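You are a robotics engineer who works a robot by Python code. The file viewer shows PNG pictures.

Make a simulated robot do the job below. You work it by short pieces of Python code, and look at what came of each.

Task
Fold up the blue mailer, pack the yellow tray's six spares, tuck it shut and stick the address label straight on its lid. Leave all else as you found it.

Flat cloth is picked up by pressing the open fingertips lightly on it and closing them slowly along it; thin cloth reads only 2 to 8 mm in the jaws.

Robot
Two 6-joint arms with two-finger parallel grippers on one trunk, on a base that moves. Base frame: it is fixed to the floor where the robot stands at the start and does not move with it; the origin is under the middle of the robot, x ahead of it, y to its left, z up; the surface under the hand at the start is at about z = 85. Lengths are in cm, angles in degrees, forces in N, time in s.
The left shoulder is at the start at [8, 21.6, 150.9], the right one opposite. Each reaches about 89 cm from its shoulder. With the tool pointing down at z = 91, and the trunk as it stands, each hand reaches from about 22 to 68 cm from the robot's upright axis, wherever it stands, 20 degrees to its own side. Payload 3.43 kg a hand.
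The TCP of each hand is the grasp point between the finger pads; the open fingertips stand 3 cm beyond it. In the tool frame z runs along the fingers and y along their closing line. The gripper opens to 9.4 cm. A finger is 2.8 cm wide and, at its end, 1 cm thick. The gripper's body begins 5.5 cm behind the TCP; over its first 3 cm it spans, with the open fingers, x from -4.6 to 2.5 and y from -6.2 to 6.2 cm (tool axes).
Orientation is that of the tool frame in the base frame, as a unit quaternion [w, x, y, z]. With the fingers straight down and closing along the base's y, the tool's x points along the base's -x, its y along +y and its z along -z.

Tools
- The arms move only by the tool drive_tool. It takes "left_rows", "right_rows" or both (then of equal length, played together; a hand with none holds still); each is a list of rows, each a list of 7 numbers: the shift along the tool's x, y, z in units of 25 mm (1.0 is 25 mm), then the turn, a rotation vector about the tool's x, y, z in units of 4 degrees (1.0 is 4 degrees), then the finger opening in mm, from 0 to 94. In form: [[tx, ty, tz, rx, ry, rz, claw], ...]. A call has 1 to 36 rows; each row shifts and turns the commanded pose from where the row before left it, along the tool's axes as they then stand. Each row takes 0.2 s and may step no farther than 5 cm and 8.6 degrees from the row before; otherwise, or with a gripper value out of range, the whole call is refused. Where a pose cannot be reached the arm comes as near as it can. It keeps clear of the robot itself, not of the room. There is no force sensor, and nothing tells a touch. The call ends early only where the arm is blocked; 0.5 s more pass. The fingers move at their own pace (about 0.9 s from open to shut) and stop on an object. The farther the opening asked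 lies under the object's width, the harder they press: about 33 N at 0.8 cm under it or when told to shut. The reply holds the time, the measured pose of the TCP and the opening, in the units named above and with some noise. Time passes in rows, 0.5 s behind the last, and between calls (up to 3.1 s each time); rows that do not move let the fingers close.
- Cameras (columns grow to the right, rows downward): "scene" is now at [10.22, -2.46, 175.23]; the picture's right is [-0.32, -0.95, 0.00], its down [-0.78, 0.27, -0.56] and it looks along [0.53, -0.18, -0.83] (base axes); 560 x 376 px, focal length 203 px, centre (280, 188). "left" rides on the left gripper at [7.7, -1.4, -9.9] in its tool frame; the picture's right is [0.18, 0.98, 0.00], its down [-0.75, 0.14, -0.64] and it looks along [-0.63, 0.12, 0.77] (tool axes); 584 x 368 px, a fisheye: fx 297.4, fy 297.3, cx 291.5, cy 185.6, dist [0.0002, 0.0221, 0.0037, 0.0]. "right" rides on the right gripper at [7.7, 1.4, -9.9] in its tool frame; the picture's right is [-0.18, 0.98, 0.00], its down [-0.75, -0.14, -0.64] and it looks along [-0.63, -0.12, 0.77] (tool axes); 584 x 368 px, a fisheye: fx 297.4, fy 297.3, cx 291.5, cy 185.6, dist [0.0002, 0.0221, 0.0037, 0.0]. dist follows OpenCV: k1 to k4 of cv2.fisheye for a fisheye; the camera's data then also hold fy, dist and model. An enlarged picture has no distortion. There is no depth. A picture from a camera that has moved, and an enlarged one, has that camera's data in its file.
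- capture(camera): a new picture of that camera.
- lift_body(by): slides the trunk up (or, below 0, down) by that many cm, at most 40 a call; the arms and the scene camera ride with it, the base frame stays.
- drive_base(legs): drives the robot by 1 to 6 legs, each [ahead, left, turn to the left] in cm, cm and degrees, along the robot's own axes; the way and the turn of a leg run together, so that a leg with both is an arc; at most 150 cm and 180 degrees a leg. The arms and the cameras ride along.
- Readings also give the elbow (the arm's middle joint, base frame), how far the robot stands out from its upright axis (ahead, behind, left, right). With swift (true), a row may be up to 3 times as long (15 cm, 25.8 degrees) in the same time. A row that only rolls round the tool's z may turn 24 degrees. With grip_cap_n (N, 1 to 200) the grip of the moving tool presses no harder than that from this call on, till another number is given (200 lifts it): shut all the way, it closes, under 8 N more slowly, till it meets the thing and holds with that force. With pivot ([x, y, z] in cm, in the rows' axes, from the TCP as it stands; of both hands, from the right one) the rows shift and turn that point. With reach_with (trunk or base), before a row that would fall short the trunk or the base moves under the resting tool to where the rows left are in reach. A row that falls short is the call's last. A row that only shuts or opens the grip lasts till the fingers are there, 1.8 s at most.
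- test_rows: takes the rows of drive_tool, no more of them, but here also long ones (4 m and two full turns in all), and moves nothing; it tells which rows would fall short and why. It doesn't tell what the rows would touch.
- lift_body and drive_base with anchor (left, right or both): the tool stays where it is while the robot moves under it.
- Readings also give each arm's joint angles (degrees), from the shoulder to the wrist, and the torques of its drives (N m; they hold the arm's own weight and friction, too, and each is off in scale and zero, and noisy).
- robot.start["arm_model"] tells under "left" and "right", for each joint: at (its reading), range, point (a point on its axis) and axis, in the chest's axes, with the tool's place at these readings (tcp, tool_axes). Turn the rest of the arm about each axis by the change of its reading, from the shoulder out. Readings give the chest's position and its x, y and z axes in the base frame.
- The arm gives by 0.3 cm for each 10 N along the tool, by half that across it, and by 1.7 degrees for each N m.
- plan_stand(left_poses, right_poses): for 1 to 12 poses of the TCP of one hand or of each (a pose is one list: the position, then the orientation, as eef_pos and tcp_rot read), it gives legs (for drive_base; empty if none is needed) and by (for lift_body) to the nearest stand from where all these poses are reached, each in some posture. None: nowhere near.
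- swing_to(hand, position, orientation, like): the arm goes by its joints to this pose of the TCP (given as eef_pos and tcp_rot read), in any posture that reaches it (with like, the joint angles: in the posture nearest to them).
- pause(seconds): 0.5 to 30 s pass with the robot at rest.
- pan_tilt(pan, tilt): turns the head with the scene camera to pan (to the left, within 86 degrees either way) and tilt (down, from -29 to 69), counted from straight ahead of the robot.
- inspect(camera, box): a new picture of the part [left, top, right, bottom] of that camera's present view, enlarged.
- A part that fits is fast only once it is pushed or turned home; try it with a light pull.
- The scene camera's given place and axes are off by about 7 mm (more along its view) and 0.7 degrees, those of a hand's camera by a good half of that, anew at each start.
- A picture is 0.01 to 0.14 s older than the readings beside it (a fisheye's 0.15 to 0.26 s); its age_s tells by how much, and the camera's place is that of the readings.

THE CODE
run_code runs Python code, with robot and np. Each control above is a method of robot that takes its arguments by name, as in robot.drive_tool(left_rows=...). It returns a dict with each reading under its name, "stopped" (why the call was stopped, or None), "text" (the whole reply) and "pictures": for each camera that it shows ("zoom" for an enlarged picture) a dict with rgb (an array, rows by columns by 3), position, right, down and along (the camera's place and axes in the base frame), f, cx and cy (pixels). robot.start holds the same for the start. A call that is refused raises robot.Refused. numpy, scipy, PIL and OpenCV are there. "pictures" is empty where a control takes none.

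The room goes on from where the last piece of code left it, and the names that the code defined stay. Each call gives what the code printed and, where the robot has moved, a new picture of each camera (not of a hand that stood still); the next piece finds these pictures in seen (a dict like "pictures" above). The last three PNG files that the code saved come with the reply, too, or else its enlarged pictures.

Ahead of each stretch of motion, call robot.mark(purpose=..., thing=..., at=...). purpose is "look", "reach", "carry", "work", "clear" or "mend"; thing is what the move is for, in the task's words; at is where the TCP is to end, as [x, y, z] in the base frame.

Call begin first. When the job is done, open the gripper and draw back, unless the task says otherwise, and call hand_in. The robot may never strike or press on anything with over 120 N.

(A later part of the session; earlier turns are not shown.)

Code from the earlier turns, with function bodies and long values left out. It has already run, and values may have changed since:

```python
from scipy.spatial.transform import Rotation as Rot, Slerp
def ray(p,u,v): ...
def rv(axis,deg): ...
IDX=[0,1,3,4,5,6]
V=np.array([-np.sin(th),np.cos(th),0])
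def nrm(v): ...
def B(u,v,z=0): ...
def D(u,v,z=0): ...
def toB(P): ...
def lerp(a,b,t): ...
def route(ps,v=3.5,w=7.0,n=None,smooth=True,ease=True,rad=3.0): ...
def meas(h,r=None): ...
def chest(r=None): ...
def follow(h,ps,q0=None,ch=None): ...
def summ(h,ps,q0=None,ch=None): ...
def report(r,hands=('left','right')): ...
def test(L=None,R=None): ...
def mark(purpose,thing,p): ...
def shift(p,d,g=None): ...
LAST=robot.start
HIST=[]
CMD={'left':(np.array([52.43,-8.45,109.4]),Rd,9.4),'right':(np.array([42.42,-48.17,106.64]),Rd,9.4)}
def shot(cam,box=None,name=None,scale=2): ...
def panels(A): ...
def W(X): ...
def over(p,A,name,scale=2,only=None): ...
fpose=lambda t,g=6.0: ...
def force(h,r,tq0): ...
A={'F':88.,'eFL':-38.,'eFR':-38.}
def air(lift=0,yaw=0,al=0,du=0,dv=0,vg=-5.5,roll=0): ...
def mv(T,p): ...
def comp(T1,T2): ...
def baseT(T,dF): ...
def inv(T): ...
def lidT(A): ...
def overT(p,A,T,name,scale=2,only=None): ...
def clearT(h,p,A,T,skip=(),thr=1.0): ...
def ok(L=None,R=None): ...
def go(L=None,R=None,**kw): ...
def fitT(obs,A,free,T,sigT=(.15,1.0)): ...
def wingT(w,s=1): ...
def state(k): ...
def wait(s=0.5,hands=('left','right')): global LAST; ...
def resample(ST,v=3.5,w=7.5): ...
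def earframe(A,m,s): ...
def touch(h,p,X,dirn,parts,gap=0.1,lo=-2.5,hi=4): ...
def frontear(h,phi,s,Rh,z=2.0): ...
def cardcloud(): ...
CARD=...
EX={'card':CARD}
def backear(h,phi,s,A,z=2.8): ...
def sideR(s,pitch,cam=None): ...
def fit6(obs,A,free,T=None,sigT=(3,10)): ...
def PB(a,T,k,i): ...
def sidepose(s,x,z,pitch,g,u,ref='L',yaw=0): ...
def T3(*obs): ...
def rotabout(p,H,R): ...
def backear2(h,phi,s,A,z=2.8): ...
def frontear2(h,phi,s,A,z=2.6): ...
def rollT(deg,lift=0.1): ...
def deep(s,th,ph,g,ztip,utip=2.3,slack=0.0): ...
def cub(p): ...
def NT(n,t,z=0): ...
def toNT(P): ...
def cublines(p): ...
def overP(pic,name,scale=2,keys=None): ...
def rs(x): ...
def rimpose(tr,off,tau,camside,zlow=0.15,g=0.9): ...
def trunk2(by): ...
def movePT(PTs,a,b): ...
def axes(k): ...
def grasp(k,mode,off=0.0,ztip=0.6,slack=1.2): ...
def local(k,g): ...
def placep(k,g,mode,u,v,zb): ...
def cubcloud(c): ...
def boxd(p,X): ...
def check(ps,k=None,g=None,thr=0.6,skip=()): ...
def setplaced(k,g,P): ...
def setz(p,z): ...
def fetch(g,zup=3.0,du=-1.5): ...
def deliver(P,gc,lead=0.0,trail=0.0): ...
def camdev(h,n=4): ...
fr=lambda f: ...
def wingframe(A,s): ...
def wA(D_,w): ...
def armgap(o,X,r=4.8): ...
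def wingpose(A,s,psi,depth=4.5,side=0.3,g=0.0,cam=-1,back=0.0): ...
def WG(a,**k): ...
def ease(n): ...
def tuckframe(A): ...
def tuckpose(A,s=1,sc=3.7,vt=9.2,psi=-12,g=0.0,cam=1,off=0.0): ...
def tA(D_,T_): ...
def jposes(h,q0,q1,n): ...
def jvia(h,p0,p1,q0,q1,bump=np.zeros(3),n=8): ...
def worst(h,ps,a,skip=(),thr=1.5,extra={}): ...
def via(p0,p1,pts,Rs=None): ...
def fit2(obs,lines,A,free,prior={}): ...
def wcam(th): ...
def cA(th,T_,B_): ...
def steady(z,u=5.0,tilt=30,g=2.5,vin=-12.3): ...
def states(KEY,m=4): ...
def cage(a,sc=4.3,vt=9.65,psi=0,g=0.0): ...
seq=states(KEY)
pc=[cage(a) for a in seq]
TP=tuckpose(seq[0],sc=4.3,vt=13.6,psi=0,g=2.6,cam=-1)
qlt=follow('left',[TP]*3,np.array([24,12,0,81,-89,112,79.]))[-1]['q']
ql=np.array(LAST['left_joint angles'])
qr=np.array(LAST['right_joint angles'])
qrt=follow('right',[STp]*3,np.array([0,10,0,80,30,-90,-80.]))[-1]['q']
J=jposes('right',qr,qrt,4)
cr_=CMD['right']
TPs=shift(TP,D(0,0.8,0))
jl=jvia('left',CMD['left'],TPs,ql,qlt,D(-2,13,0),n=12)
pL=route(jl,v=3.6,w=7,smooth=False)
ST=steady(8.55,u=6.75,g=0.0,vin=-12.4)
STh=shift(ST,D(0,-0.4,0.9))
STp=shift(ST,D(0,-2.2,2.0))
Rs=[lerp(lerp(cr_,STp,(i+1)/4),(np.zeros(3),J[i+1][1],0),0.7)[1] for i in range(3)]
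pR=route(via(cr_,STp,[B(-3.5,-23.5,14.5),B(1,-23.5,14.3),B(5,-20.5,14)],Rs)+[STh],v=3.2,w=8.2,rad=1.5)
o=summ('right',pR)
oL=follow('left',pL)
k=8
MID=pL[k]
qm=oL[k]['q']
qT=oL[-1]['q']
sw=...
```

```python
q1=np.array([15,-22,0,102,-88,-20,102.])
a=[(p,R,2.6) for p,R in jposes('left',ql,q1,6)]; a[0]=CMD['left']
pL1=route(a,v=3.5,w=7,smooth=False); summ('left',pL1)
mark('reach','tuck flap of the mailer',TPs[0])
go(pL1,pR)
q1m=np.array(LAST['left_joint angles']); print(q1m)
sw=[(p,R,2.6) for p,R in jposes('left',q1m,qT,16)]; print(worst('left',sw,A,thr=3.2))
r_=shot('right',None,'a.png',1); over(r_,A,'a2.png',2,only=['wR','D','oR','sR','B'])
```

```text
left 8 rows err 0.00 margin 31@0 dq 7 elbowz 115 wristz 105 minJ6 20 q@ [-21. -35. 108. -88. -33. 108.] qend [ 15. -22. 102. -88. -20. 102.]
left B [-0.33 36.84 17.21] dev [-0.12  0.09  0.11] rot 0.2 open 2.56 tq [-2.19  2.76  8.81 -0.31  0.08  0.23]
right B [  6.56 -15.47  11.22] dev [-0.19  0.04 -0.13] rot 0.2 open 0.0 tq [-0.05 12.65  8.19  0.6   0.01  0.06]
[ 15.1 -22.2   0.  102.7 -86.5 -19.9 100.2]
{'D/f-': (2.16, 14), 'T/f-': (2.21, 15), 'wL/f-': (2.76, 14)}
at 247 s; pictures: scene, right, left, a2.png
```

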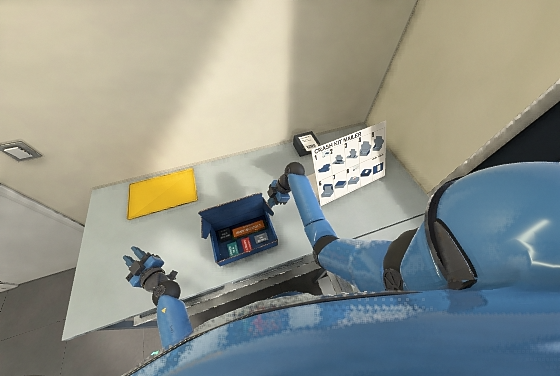

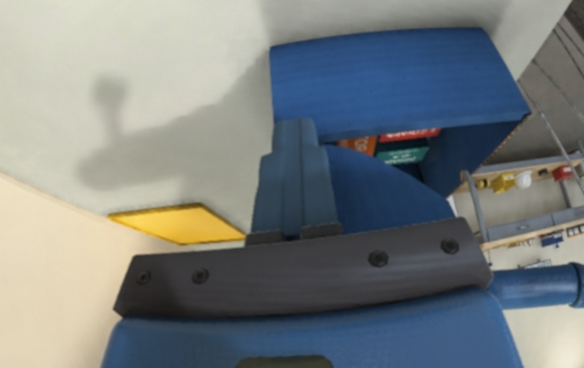

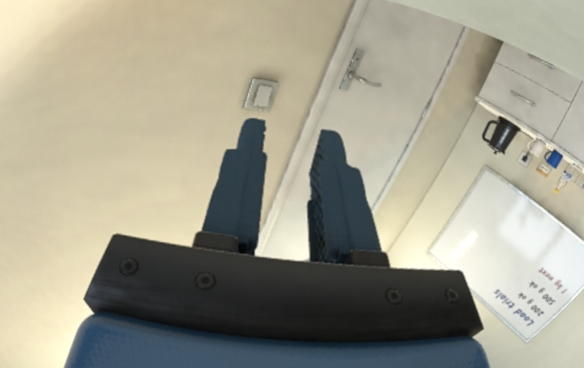

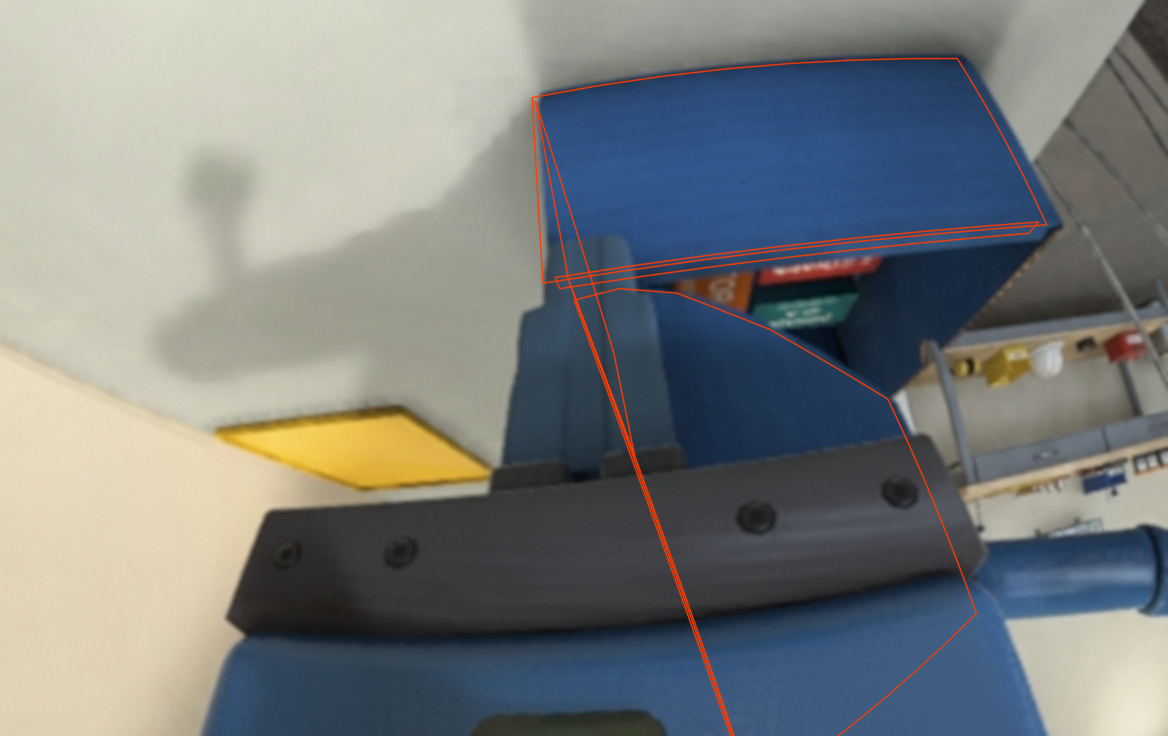

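```python
def R2q(R): x,y,z_,w=Rot.from_matrix(R).as_quat(); return [float(w),float(x),float(y),float(z_)]
def swing(h,p,q):
    global LAST
    r=robot.swing_to(hand=h,position=[float(x) for x in p[0]],orientation=R2q(p[1]),like=[float(x) for x in q]); LAST=r; HIST.append({k:v for k,v in r.items() if k!='pictures'})
    print(r['stopped'],r[h+'_joint angles']); CMD[h]=(p[0],p[1],CMD[h][2]); report(r); return r
swing('left',TPs,qT)
l=shot('left',None,'b.png',1); over(l,A,'b2.png',2,only=['wL','D','T','oL','B','F'])
```

```text
None [24.8, 12.4, 0.0, 80.3, -88.9, 113.2, 78.5]
left B [ 2.9  17.42 27.86] dev [ 0.05  0.02 -0.08] rot 0.2 open 2.56 tq [-1.82 11.91  7.13  1.03  0.    0.14]
right B [  6.61 -15.45  11.23] dev [-0.14  0.06 -0.12] rot 0.2 open 0.0 tq [ 0.17 12.78  8.06  0.58  0.06  0.01]
at 251 s; pictures: scene, left, b2.png
```

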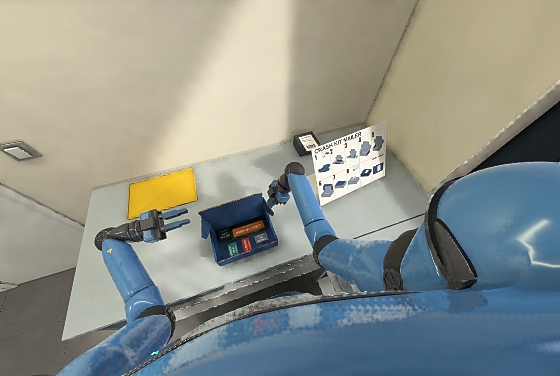

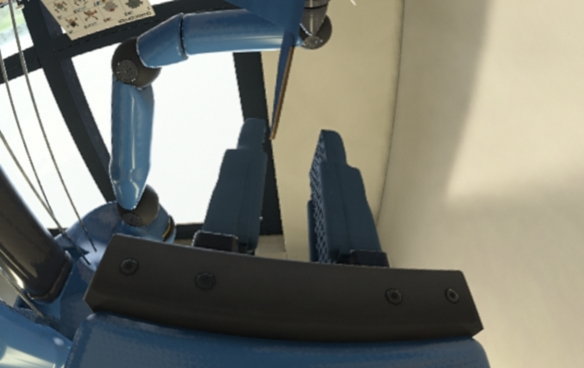

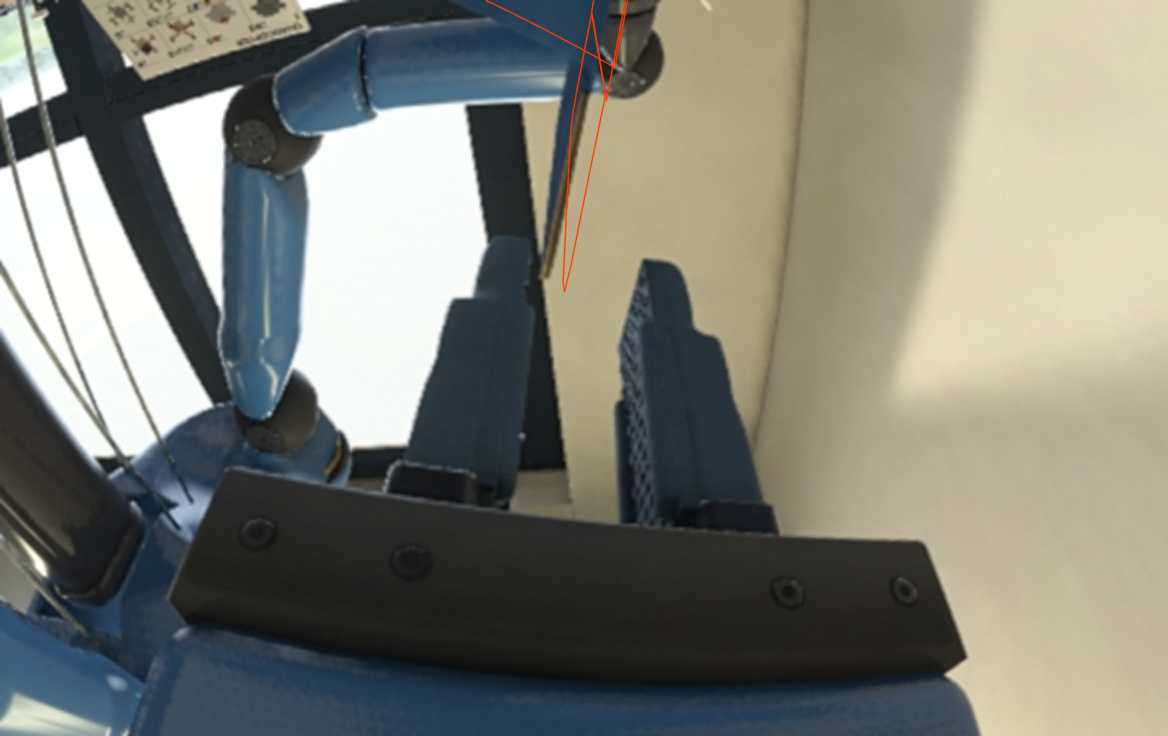

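```python
lw=shot('left',[220,0,370,160],'b.png',2); rw=shot('right',[255,10,545,225],'c.png',2); zs=shot('scene',[195,185,290,270],'a.png',2)
```

```text
at 251 s; pictures: b.png, c.png, a.png
```

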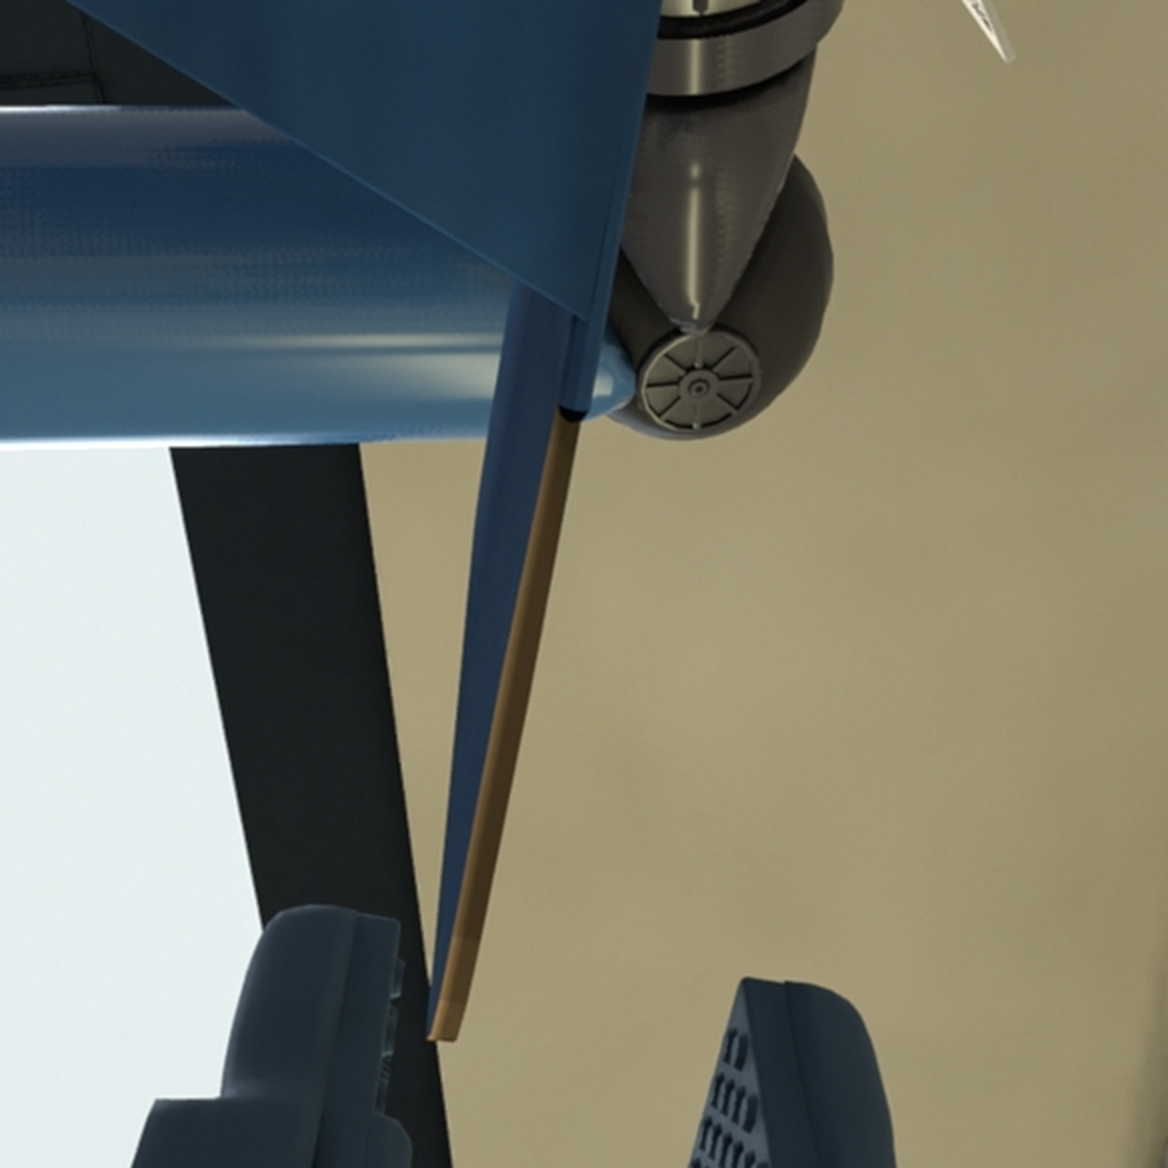

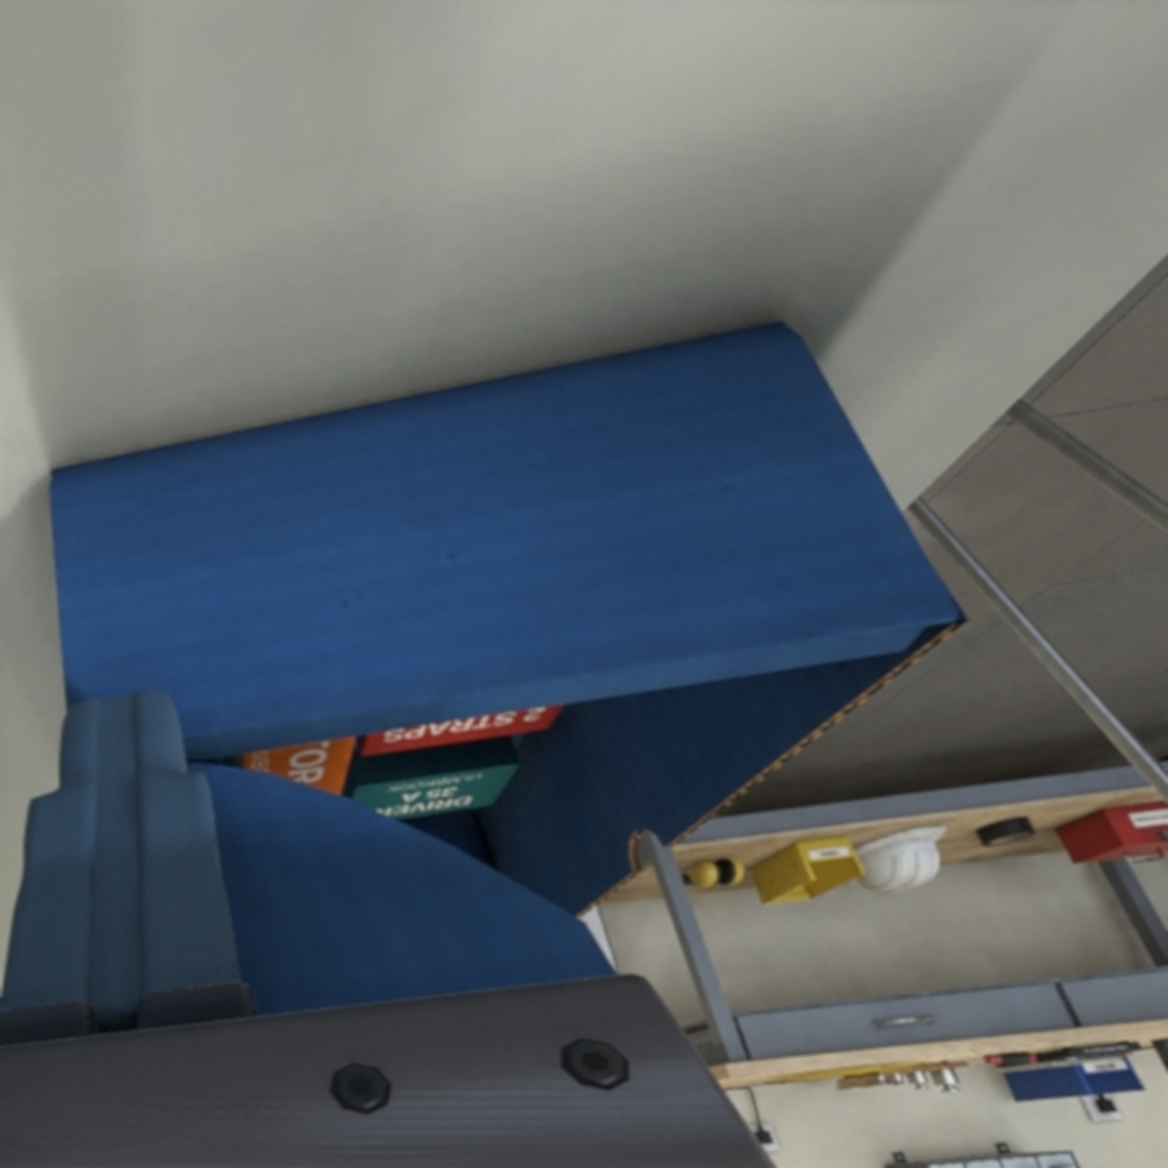

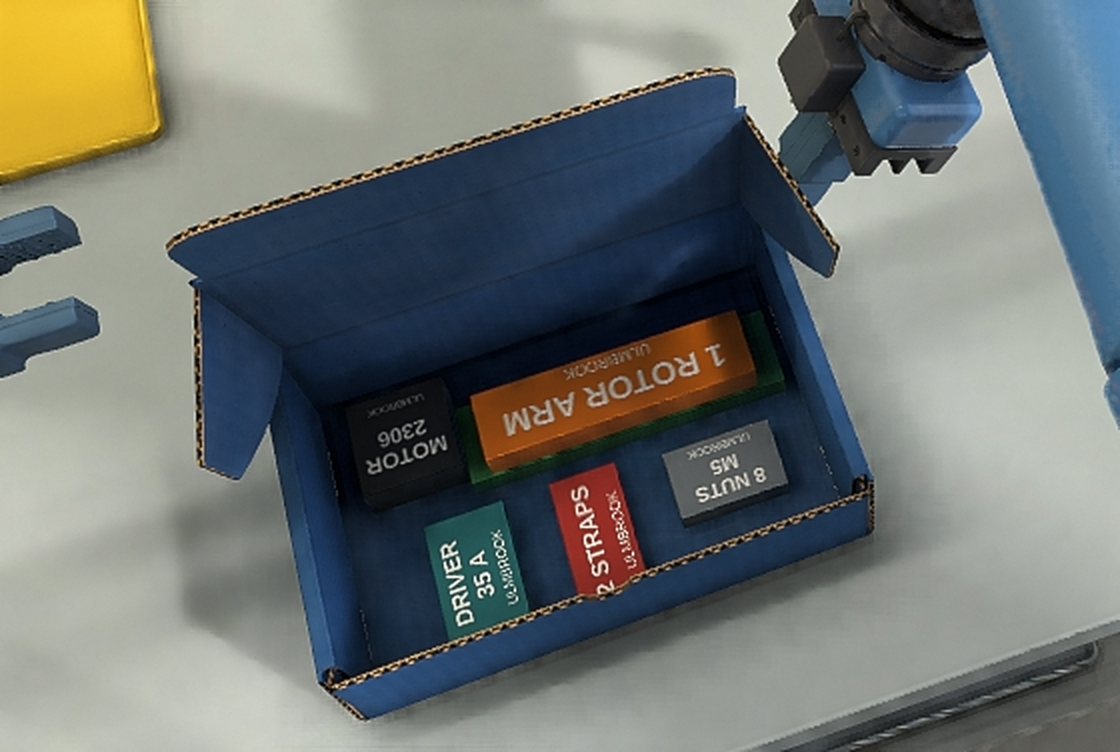

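```python
obs=[(lw,2,[('D',2,564,408),('T',4,430,1040),('T',6,452,935),('wL',6,574,318)]),
(rw,2,[('oR',3,50,474),('oR',0,788,324),('oR',1,950,612),('wR',4,582,917),('F',1,962,620)]),
(zs,2,[('F',5,331,686),('F',1,866,491),('F',6,366,717),('D',2,190,283),('D',1,744,108),('wL',5,203,465),('wL',4,238,478),('wR',5,837,250),('wR',4,830,275)])]
s=fit2(obs,[(2,'D',0,3,300,343),(2,'D',0,3,600,246)],A,['D','wL','wR','B','F','T']); print(180-A['B']-A['D'],s.x[10:].round(2))
over(lw,A,'b2.png',1,only=['wL','D','T']); over(rw,A,'c2.png',1,only=['wR','oR','F','sR'])
```

```text
pose [53.76 -8.71 -9.02] moved [-0.36 -0.17  0.31  0.1 ] +- [0.14 0.17 0.28] {'D': (11.7, 0.9), 'wL': (73.5, 1.0), 'wR': (70.9, 1.1), 'B': (93.0, 0.6), 'F': (86.4, 0.5), 'T': (1.4, 0.8)} maxres 12.8
75.37209320680341 [ 0.06  0.12 -0.03 -0.01  0.04  0.04  0.04 -0.01 -0.1  -0.01  0.06 -0.02  0.19 -0.12 -0.25  0.03  0.06 -0.06]
at 251 s; pictures: b2.png, c2.png
```

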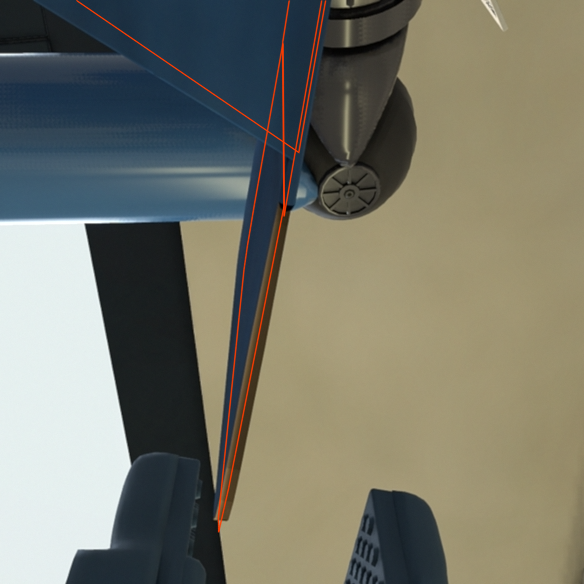

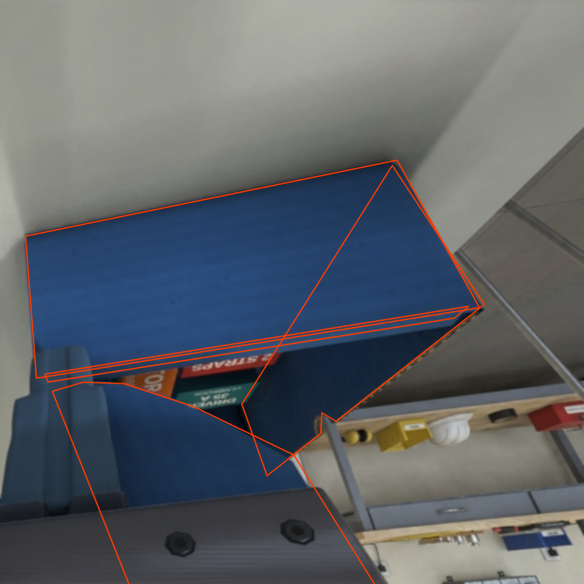

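```python
def cage(a,sc=4.3,vt=9.65,psi=0,g=0.0,lag=3.0):
    p=tuckpose(a,sc=sc,vt=vt,psi=psi,g=g,cam=-1); o,es,en=tuckframe(a)
    return rotabout(p,o+sc*es,rv(V,-lag*min(1,max(0,a['T']-2)/25)))
TQR=np.array(LAST['right_joint torques'])[IDX]
ST=steady(8.15,u=6.75,g=0.0,vin=-12.35); STa=shift(ST,D(0,0,0.8))
G0=cage(A,g=2.2); G0c=cage(A)
G0a=shift(G0,D(0,2.5,0))
pL=route([CMD['left'],G0a,G0],n=5,rad=0.5)+[cage(A,g=0.9),G0c,G0c]
pR=route([CMD['right'],STa],n=3)+route([STa,ST],n=4)
summ('left',pL); print(worst('left',pL[:5],A,thr=1))
mark('reach','tuck flap of the mailer',G0[0])
go(pL,pR,grip_cap_n=14)
print(force('right',LAST,TQR))
lw=shot('left',[220,20,370,200],'b.png',1); over(lw,A,'b2.png',1,only=['wL','D','T'])
rw=shot('right',[240,70,360,190],'c.png',1)
```

```text
left 8 rows err 0.01 margin 3@0 dq 2 elbowz 114 wristz 113 minJ6 107 q@ [ 24.  12.  81. -89. 112.  79.] qend [ 19.   8.  85. -89. 107.  78.]
{'T/f-': (0.98, 3)}
left B [ 2.55 12.72 27.81] dev [-0.06  0.07 -0.03] rot 0.4 open 0.29 tq [-3.76  9.88  7.28  1.    0.09  0.15]
right B [  6.75 -15.07  10.06] dev [ 0.   -0.01  0.01] rot 0.3 open 0.0 tq [-0.24 10.29  7.    0.39  0.02  0.01]
[-0.29  1.14 -3.72]
at 253 s; pictures: scene, right, left, b.png, b2.png, c.png
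```

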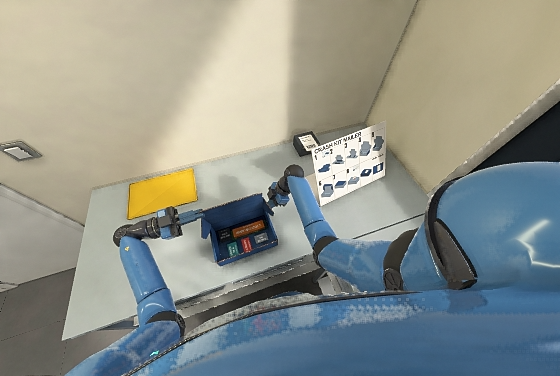

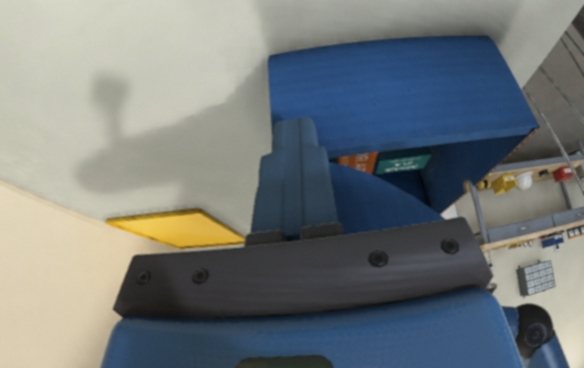

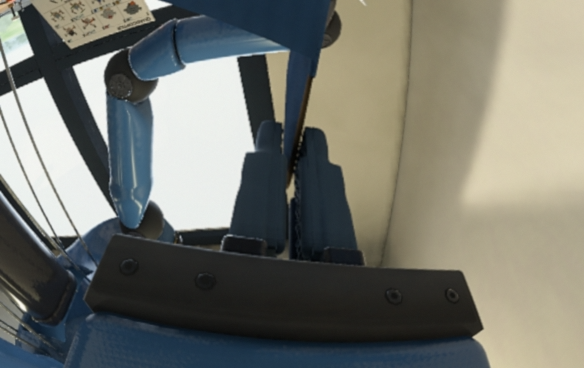

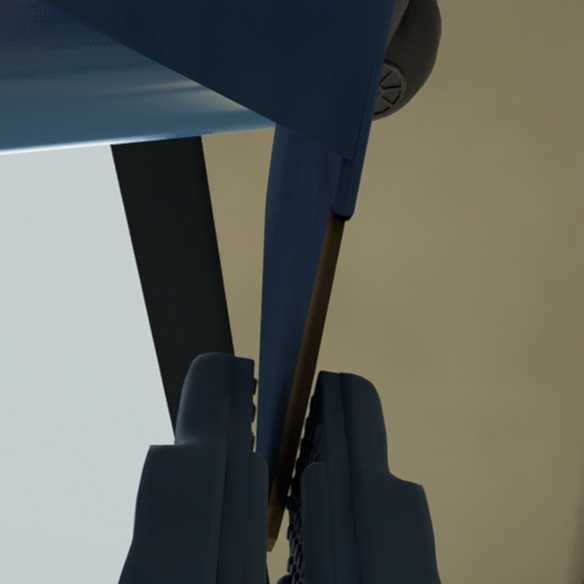

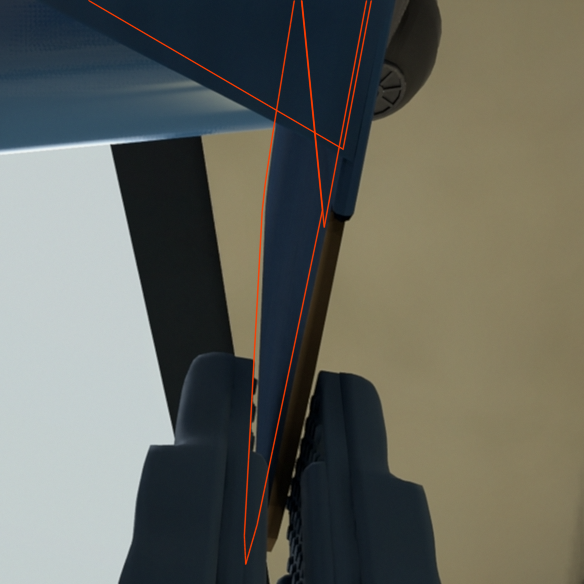

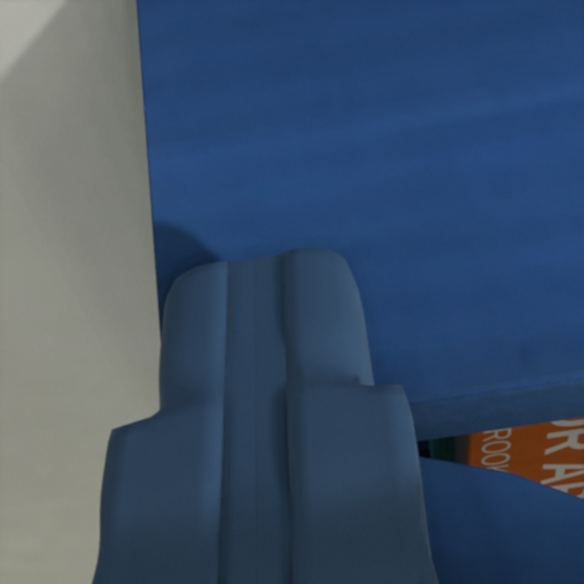

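```python
lw=shot('left',[220,20,370,200],'b.png',1); over(lw,A,'b2.png',1,only=['wL','D','T'])
rw=shot('right',None,'c.png',1); over(rw,A,'c2.png',2,only=['wR','oR','F','sR'])
KEY=[(180-A['B']-A['D'],A['T'],A['B']),(65,22,93),(53,50,93),(42,80,92),(34,99,90),(30,101,89.5)]
seq=states(KEY); pc=[cage(a) for a in seq]
pL=route([CMD['left']]+pc[1:],v=2,w=7.5,smooth=False); summ('left',pL)
for a in (seq[-1],cA(26,101,89.5),cA(24,100,89.5),cA(21,99,89.5)):
    o,es,en=tuckframe(a); p=cage(a); print(toB(o+7.2*es).round(2),worst('left',[(p[0],p[1],0.2)],a,skip=('T',),thr=1.0))
print(toB(W(panels(A)['F'][1])))
ST2=shift(ST,D(0,0,-0.25)); test(pL,[ST2]*len(pL))
```

```text
left 22 rows err 0.00 margin 4@13 dq 9 elbowz 113 wristz 97 minJ6 107 q@ [ 24.  -4.  83. -94. 111. -34.] qend [  24.    1.   65.  -99.  110. -100.]
[-8.02 -0.    9.33] {'wL/f-': (0.42, 0)}
[-8.07  0.    8.19] {'wL/f-': (0.41, 0)}
[-8.18 -0.    7.64] {'wL/f-': (0.45, 0), 'oL/f-u': (0.77, 0), 'sL/f-u': (0.84, 0), 'iL/f-u': (0.78, 0)}
[-8.26 -0.    6.8 ] {'F/f+u': (0.59, 0), 'eFL/f-u': (0.43, 0), 'wL/f-': (0.5, 0), 'oL/f-u': (0.0, 0), 'sL/f-u': (0.07, 0), 'iL/f-u': (0.12, 0)}
[ -8.69 -12.55   7.69]
every row is in reach
at 253 s; pictures: scene, b.png, b2.png, c2.png
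```

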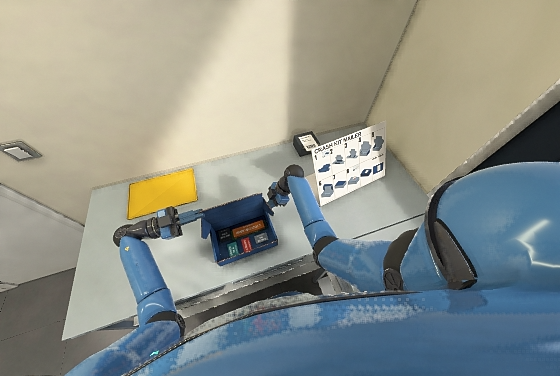

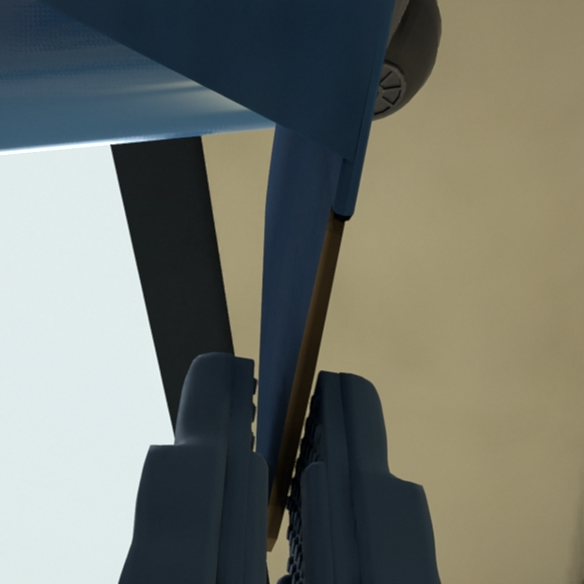

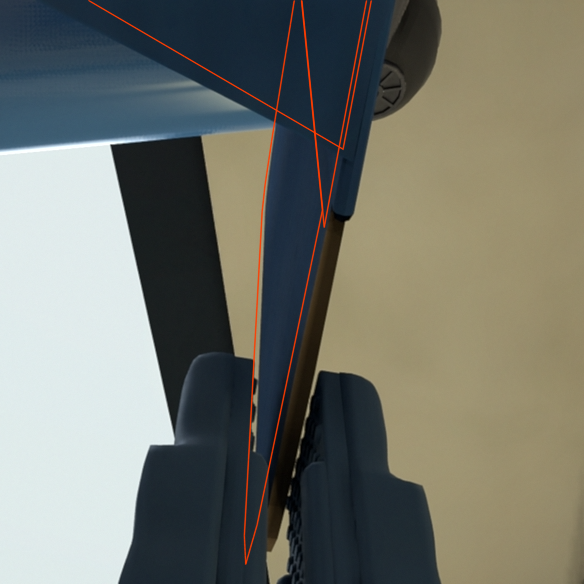

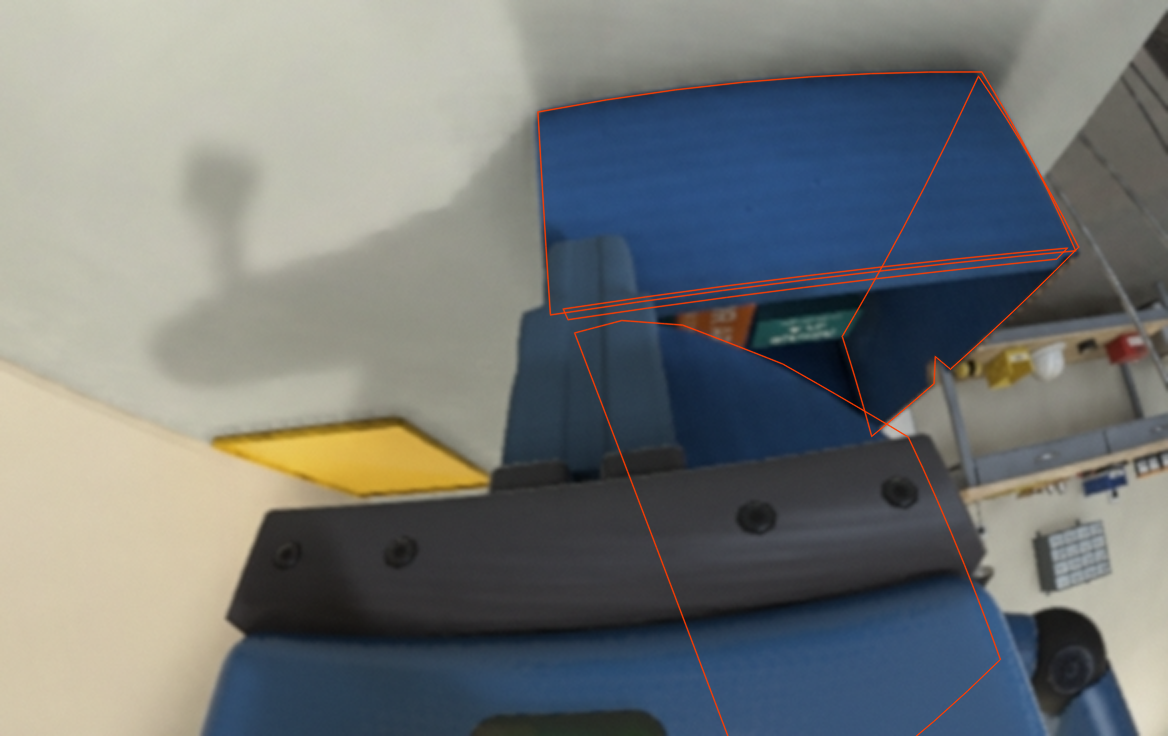

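```python
def onv(p,u,v,vv,sc=1):
    r=ray(p,u/sc,v/sc); o=np.array(p['position']); t=(vv-toB(o)[1])/(r@V); return o+t*r
m=meas('left')
for nm,uv,vv in (('hinge',(342,216),11.76),('wingroot',(341,160),11.9),('tip',(272,550),9.2),('tip2',(272,550),10.0)):
    P=onv(lw,*uv,vv); print(nm,((P-m[0])@m[1]).round(2),((P-G0[0])@G0[1]).round(2))
```

```text
hinge [4.61 0.12 0.93] [4.61 0.06 0.89]
wingroot [ 5.27 -0.06  0.79] [ 5.28 -0.11  0.75]
tip [-3.02  0.57  3.53] [-3.03  0.49  3.45]
tip2 [-2.34  0.45  2.72] [-2.35  0.38  2.65]
at 253 s; pictures: none, as the robot has not moved
```

```python
def tuckframe(A):
    P=W(panels(A)['T']); Q=W(panels(A)['D']); es=nrm(P[1]-P[0]); en=np.cross(es,V); return (P[0]+P[7])/2-0.08*en-0.12*nrm(Q[1]-Q[0]),es,en
SC=3.75
G0c=cage(A,sc=SC); print(((G0c[0]-CMD['left'][0])@G0c[1]).round(2))
mark('reach','tuck flap of the mailer',G0c[0])
go([(CMD['left'][0],CMD['left'][1],1.0),cage(A,sc=SC,g=1.0),cage(A,sc=SC,g=0.5),G0c,G0c],[ST2]*5)
print(force('right',LAST,TQR))
lw=shot('left',[220,20,370,200],'b.png',1); over(lw,A,'b2.png',1,only=['wL','D','T'])
```

```text
[ 0.81 -0.04 -0.  ]
left B [ 2.9  12.61 27.02] dev [ 0.1  -0.04 -0.02] rot 0.2 open 0.22 tq [-1.93 11.09  7.56  1.41  0.    0.13]
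right B [  6.74 -15.09  10.03] dev [-0.01 -0.03  0.23] rot 0.3 open 0.0 tq [-0.24  9.67  5.49 -0.38  0.57  0.06]
[ 2.    0.94 -9.84]
at 256 s; pictures: scene, left, b.png, b2.png
```

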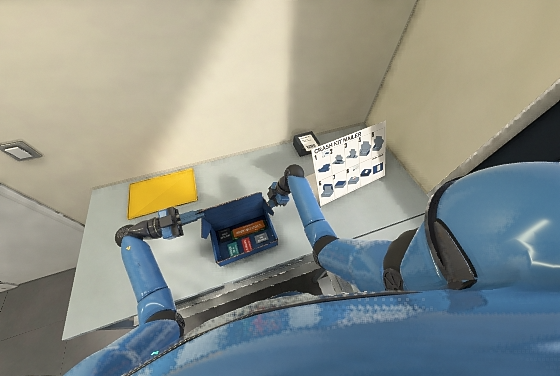

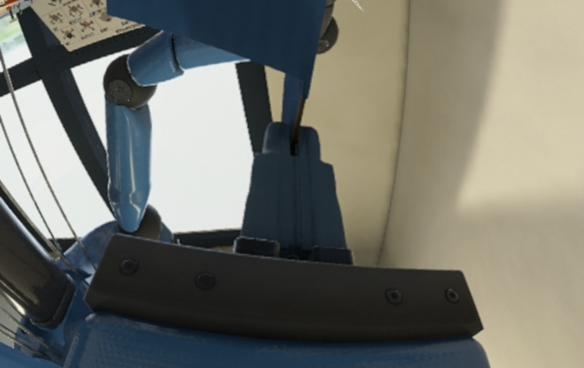

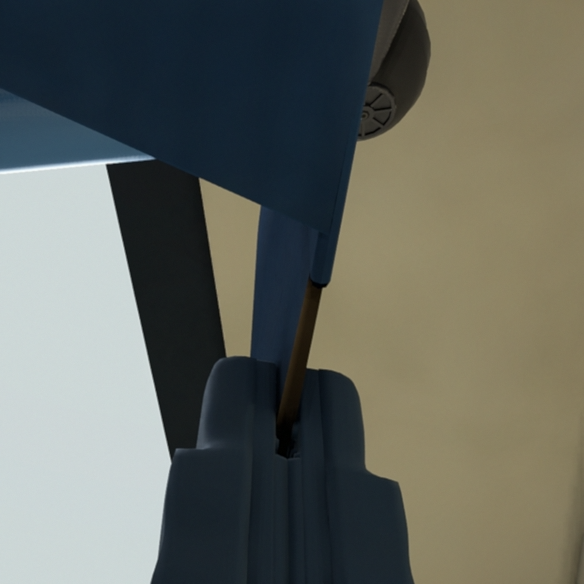

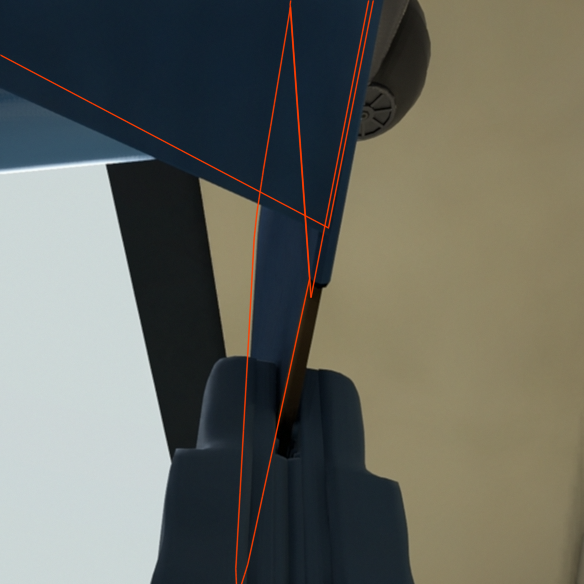

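```python
KEY=[(180-A['B']-A['D'],A['T'],A['B']),(65,22,93),(53,50,93.5),(42,80,93),(34,97,90.5),(30,99.5,89)]
seq=states(KEY); pc=[cage(a,sc=SC) for a in seq]
pL=route([CMD['left']]+pc[1:],v=2,w=7.5,smooth=False); summ('left',pL)
mark('work','tuck flap of the mailer',pL[-1][0])
go(pL,None); A.update(seq[-1])
print(force('right',LAST,TQR))
lw=shot('left',[200,20,400,220],'b.png',1); over(lw,A,'b2.png',2,only=['wL','D','T','F'])
rw=shot('right',None,'c.png',1); over(rw,A,'c2.png',2,only=['wR','oR','F','T','D'])
zs=shot('scene',[195,195,290,275],'a.png',1); over(zs,A,'a2.png',2,only=['T','F','D','sL','sR'])
```

```text
left 22 rows err 0.01 margin 4@14 dq 9 elbowz 113 wristz 97 minJ6 107 q@ [ 24.  -3.  80. -95. 111. -41.] qend [ 24.   1.  65. -99. 110. -98.]
STOPPED stopped in row 17 (left hand): the arm was blocked; the commanded pose is now the measured one time: 259.8
left_eef_pos: [49.98, 4.82, 105.1]
left_tcp_rot: [0.699, 0.663, -0.228, 0.142]
left_opening: 0.24
left_joint angles: [23.8, -3.2, 0.0, 84.0, -92.3, 110.5, -39.9]
left_joint torques: [-2.4, 6.65, -0.34, 6.11, 0.51, 0.14, -0.18]
left_elbow: [22.82, 18.24, 113.35]
right_eef_pos: [57.92, -24.63, 94.95]
right_tcp_rot: [0.196, -0.625, 0.737, 0.166]
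right_opening: 0.0
right_joint angles: [2.4, 14.6, 0.0, 76.7, 29.6, -93.0, -92.8]
right_joint torques: [-0.53, 12.81, 0.75, 7.81, 0.85, 0.0, 0.04]
right_elbow: [25.42, -27.39, 115.27]
left joints allow a turn about the tool's z of: [130.0, -210.0]
trunk travel left (down, up): [-83.0, 1.0]
robot x, y, heading: [9.36, -1.86, -10.9]
stands out: [57.2, 40.2, 39.2, 34.7]
chest position: [9.14, -1.94, 149.79]
chest axes: [[0.9825, -0.1863, 0.0004], [0.1863, 0.9825, 0.0005], [-0.0005, -0.0004, 1.0]]
head pan, tilt: [-18.8, 55.9]
stopped in row 17 (left hand): the arm was blocked; the commanded pose is now the measured one
left B [-5.86 12.77 20.05] dev [0.95 0.12 7.63] rot 42.1 open 0.24 tq [-2.4   6.65  6.11  0.51  0.14 -0.18]
right B [  6.6  -15.07   9.9 ] dev [-0.15 -0.01  0.1 ] rot 0.5 open 0.0 tq [-0.53 12.81  7.81  0.85  0.    0.04]
Traceback (most recent call last):
  File "code175", line 5, in <module>
    go(pL,None); A.update(seq[-1])
    ~~^^^^^^^^^
  File "code47", line 15, in go
    return _go(L,R,**kw)
RuntimeError: stopped
at 260 s; pictures: scene, right, left
```

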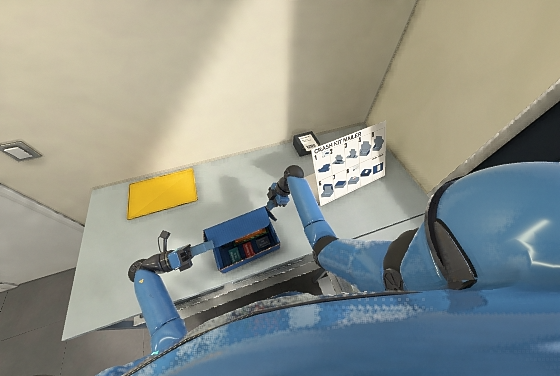

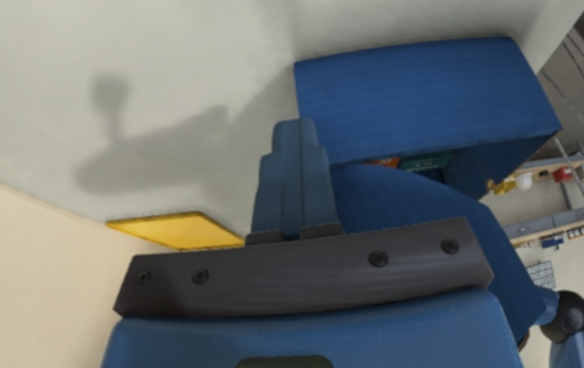

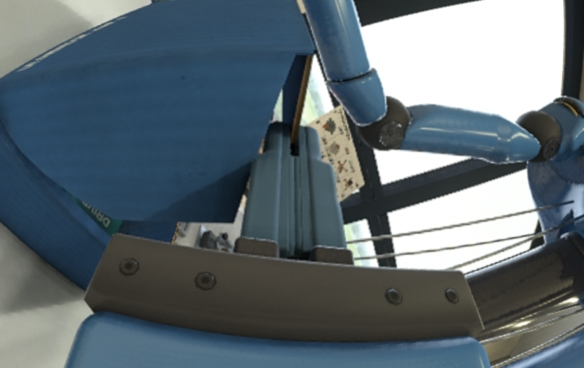

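```python
CMD['left']=(meas('left')[0],meas('left')[1],0.0)
zs=shot('scene',[190,195,295,280],'a.png',2)
lw=shot('left',[0,0,300,300],'b.png',2)
rw=shot('right',[280,20,584,360],'c.png',2)
```

```text
at 260 s; pictures: a.png, b.png, c.png
```

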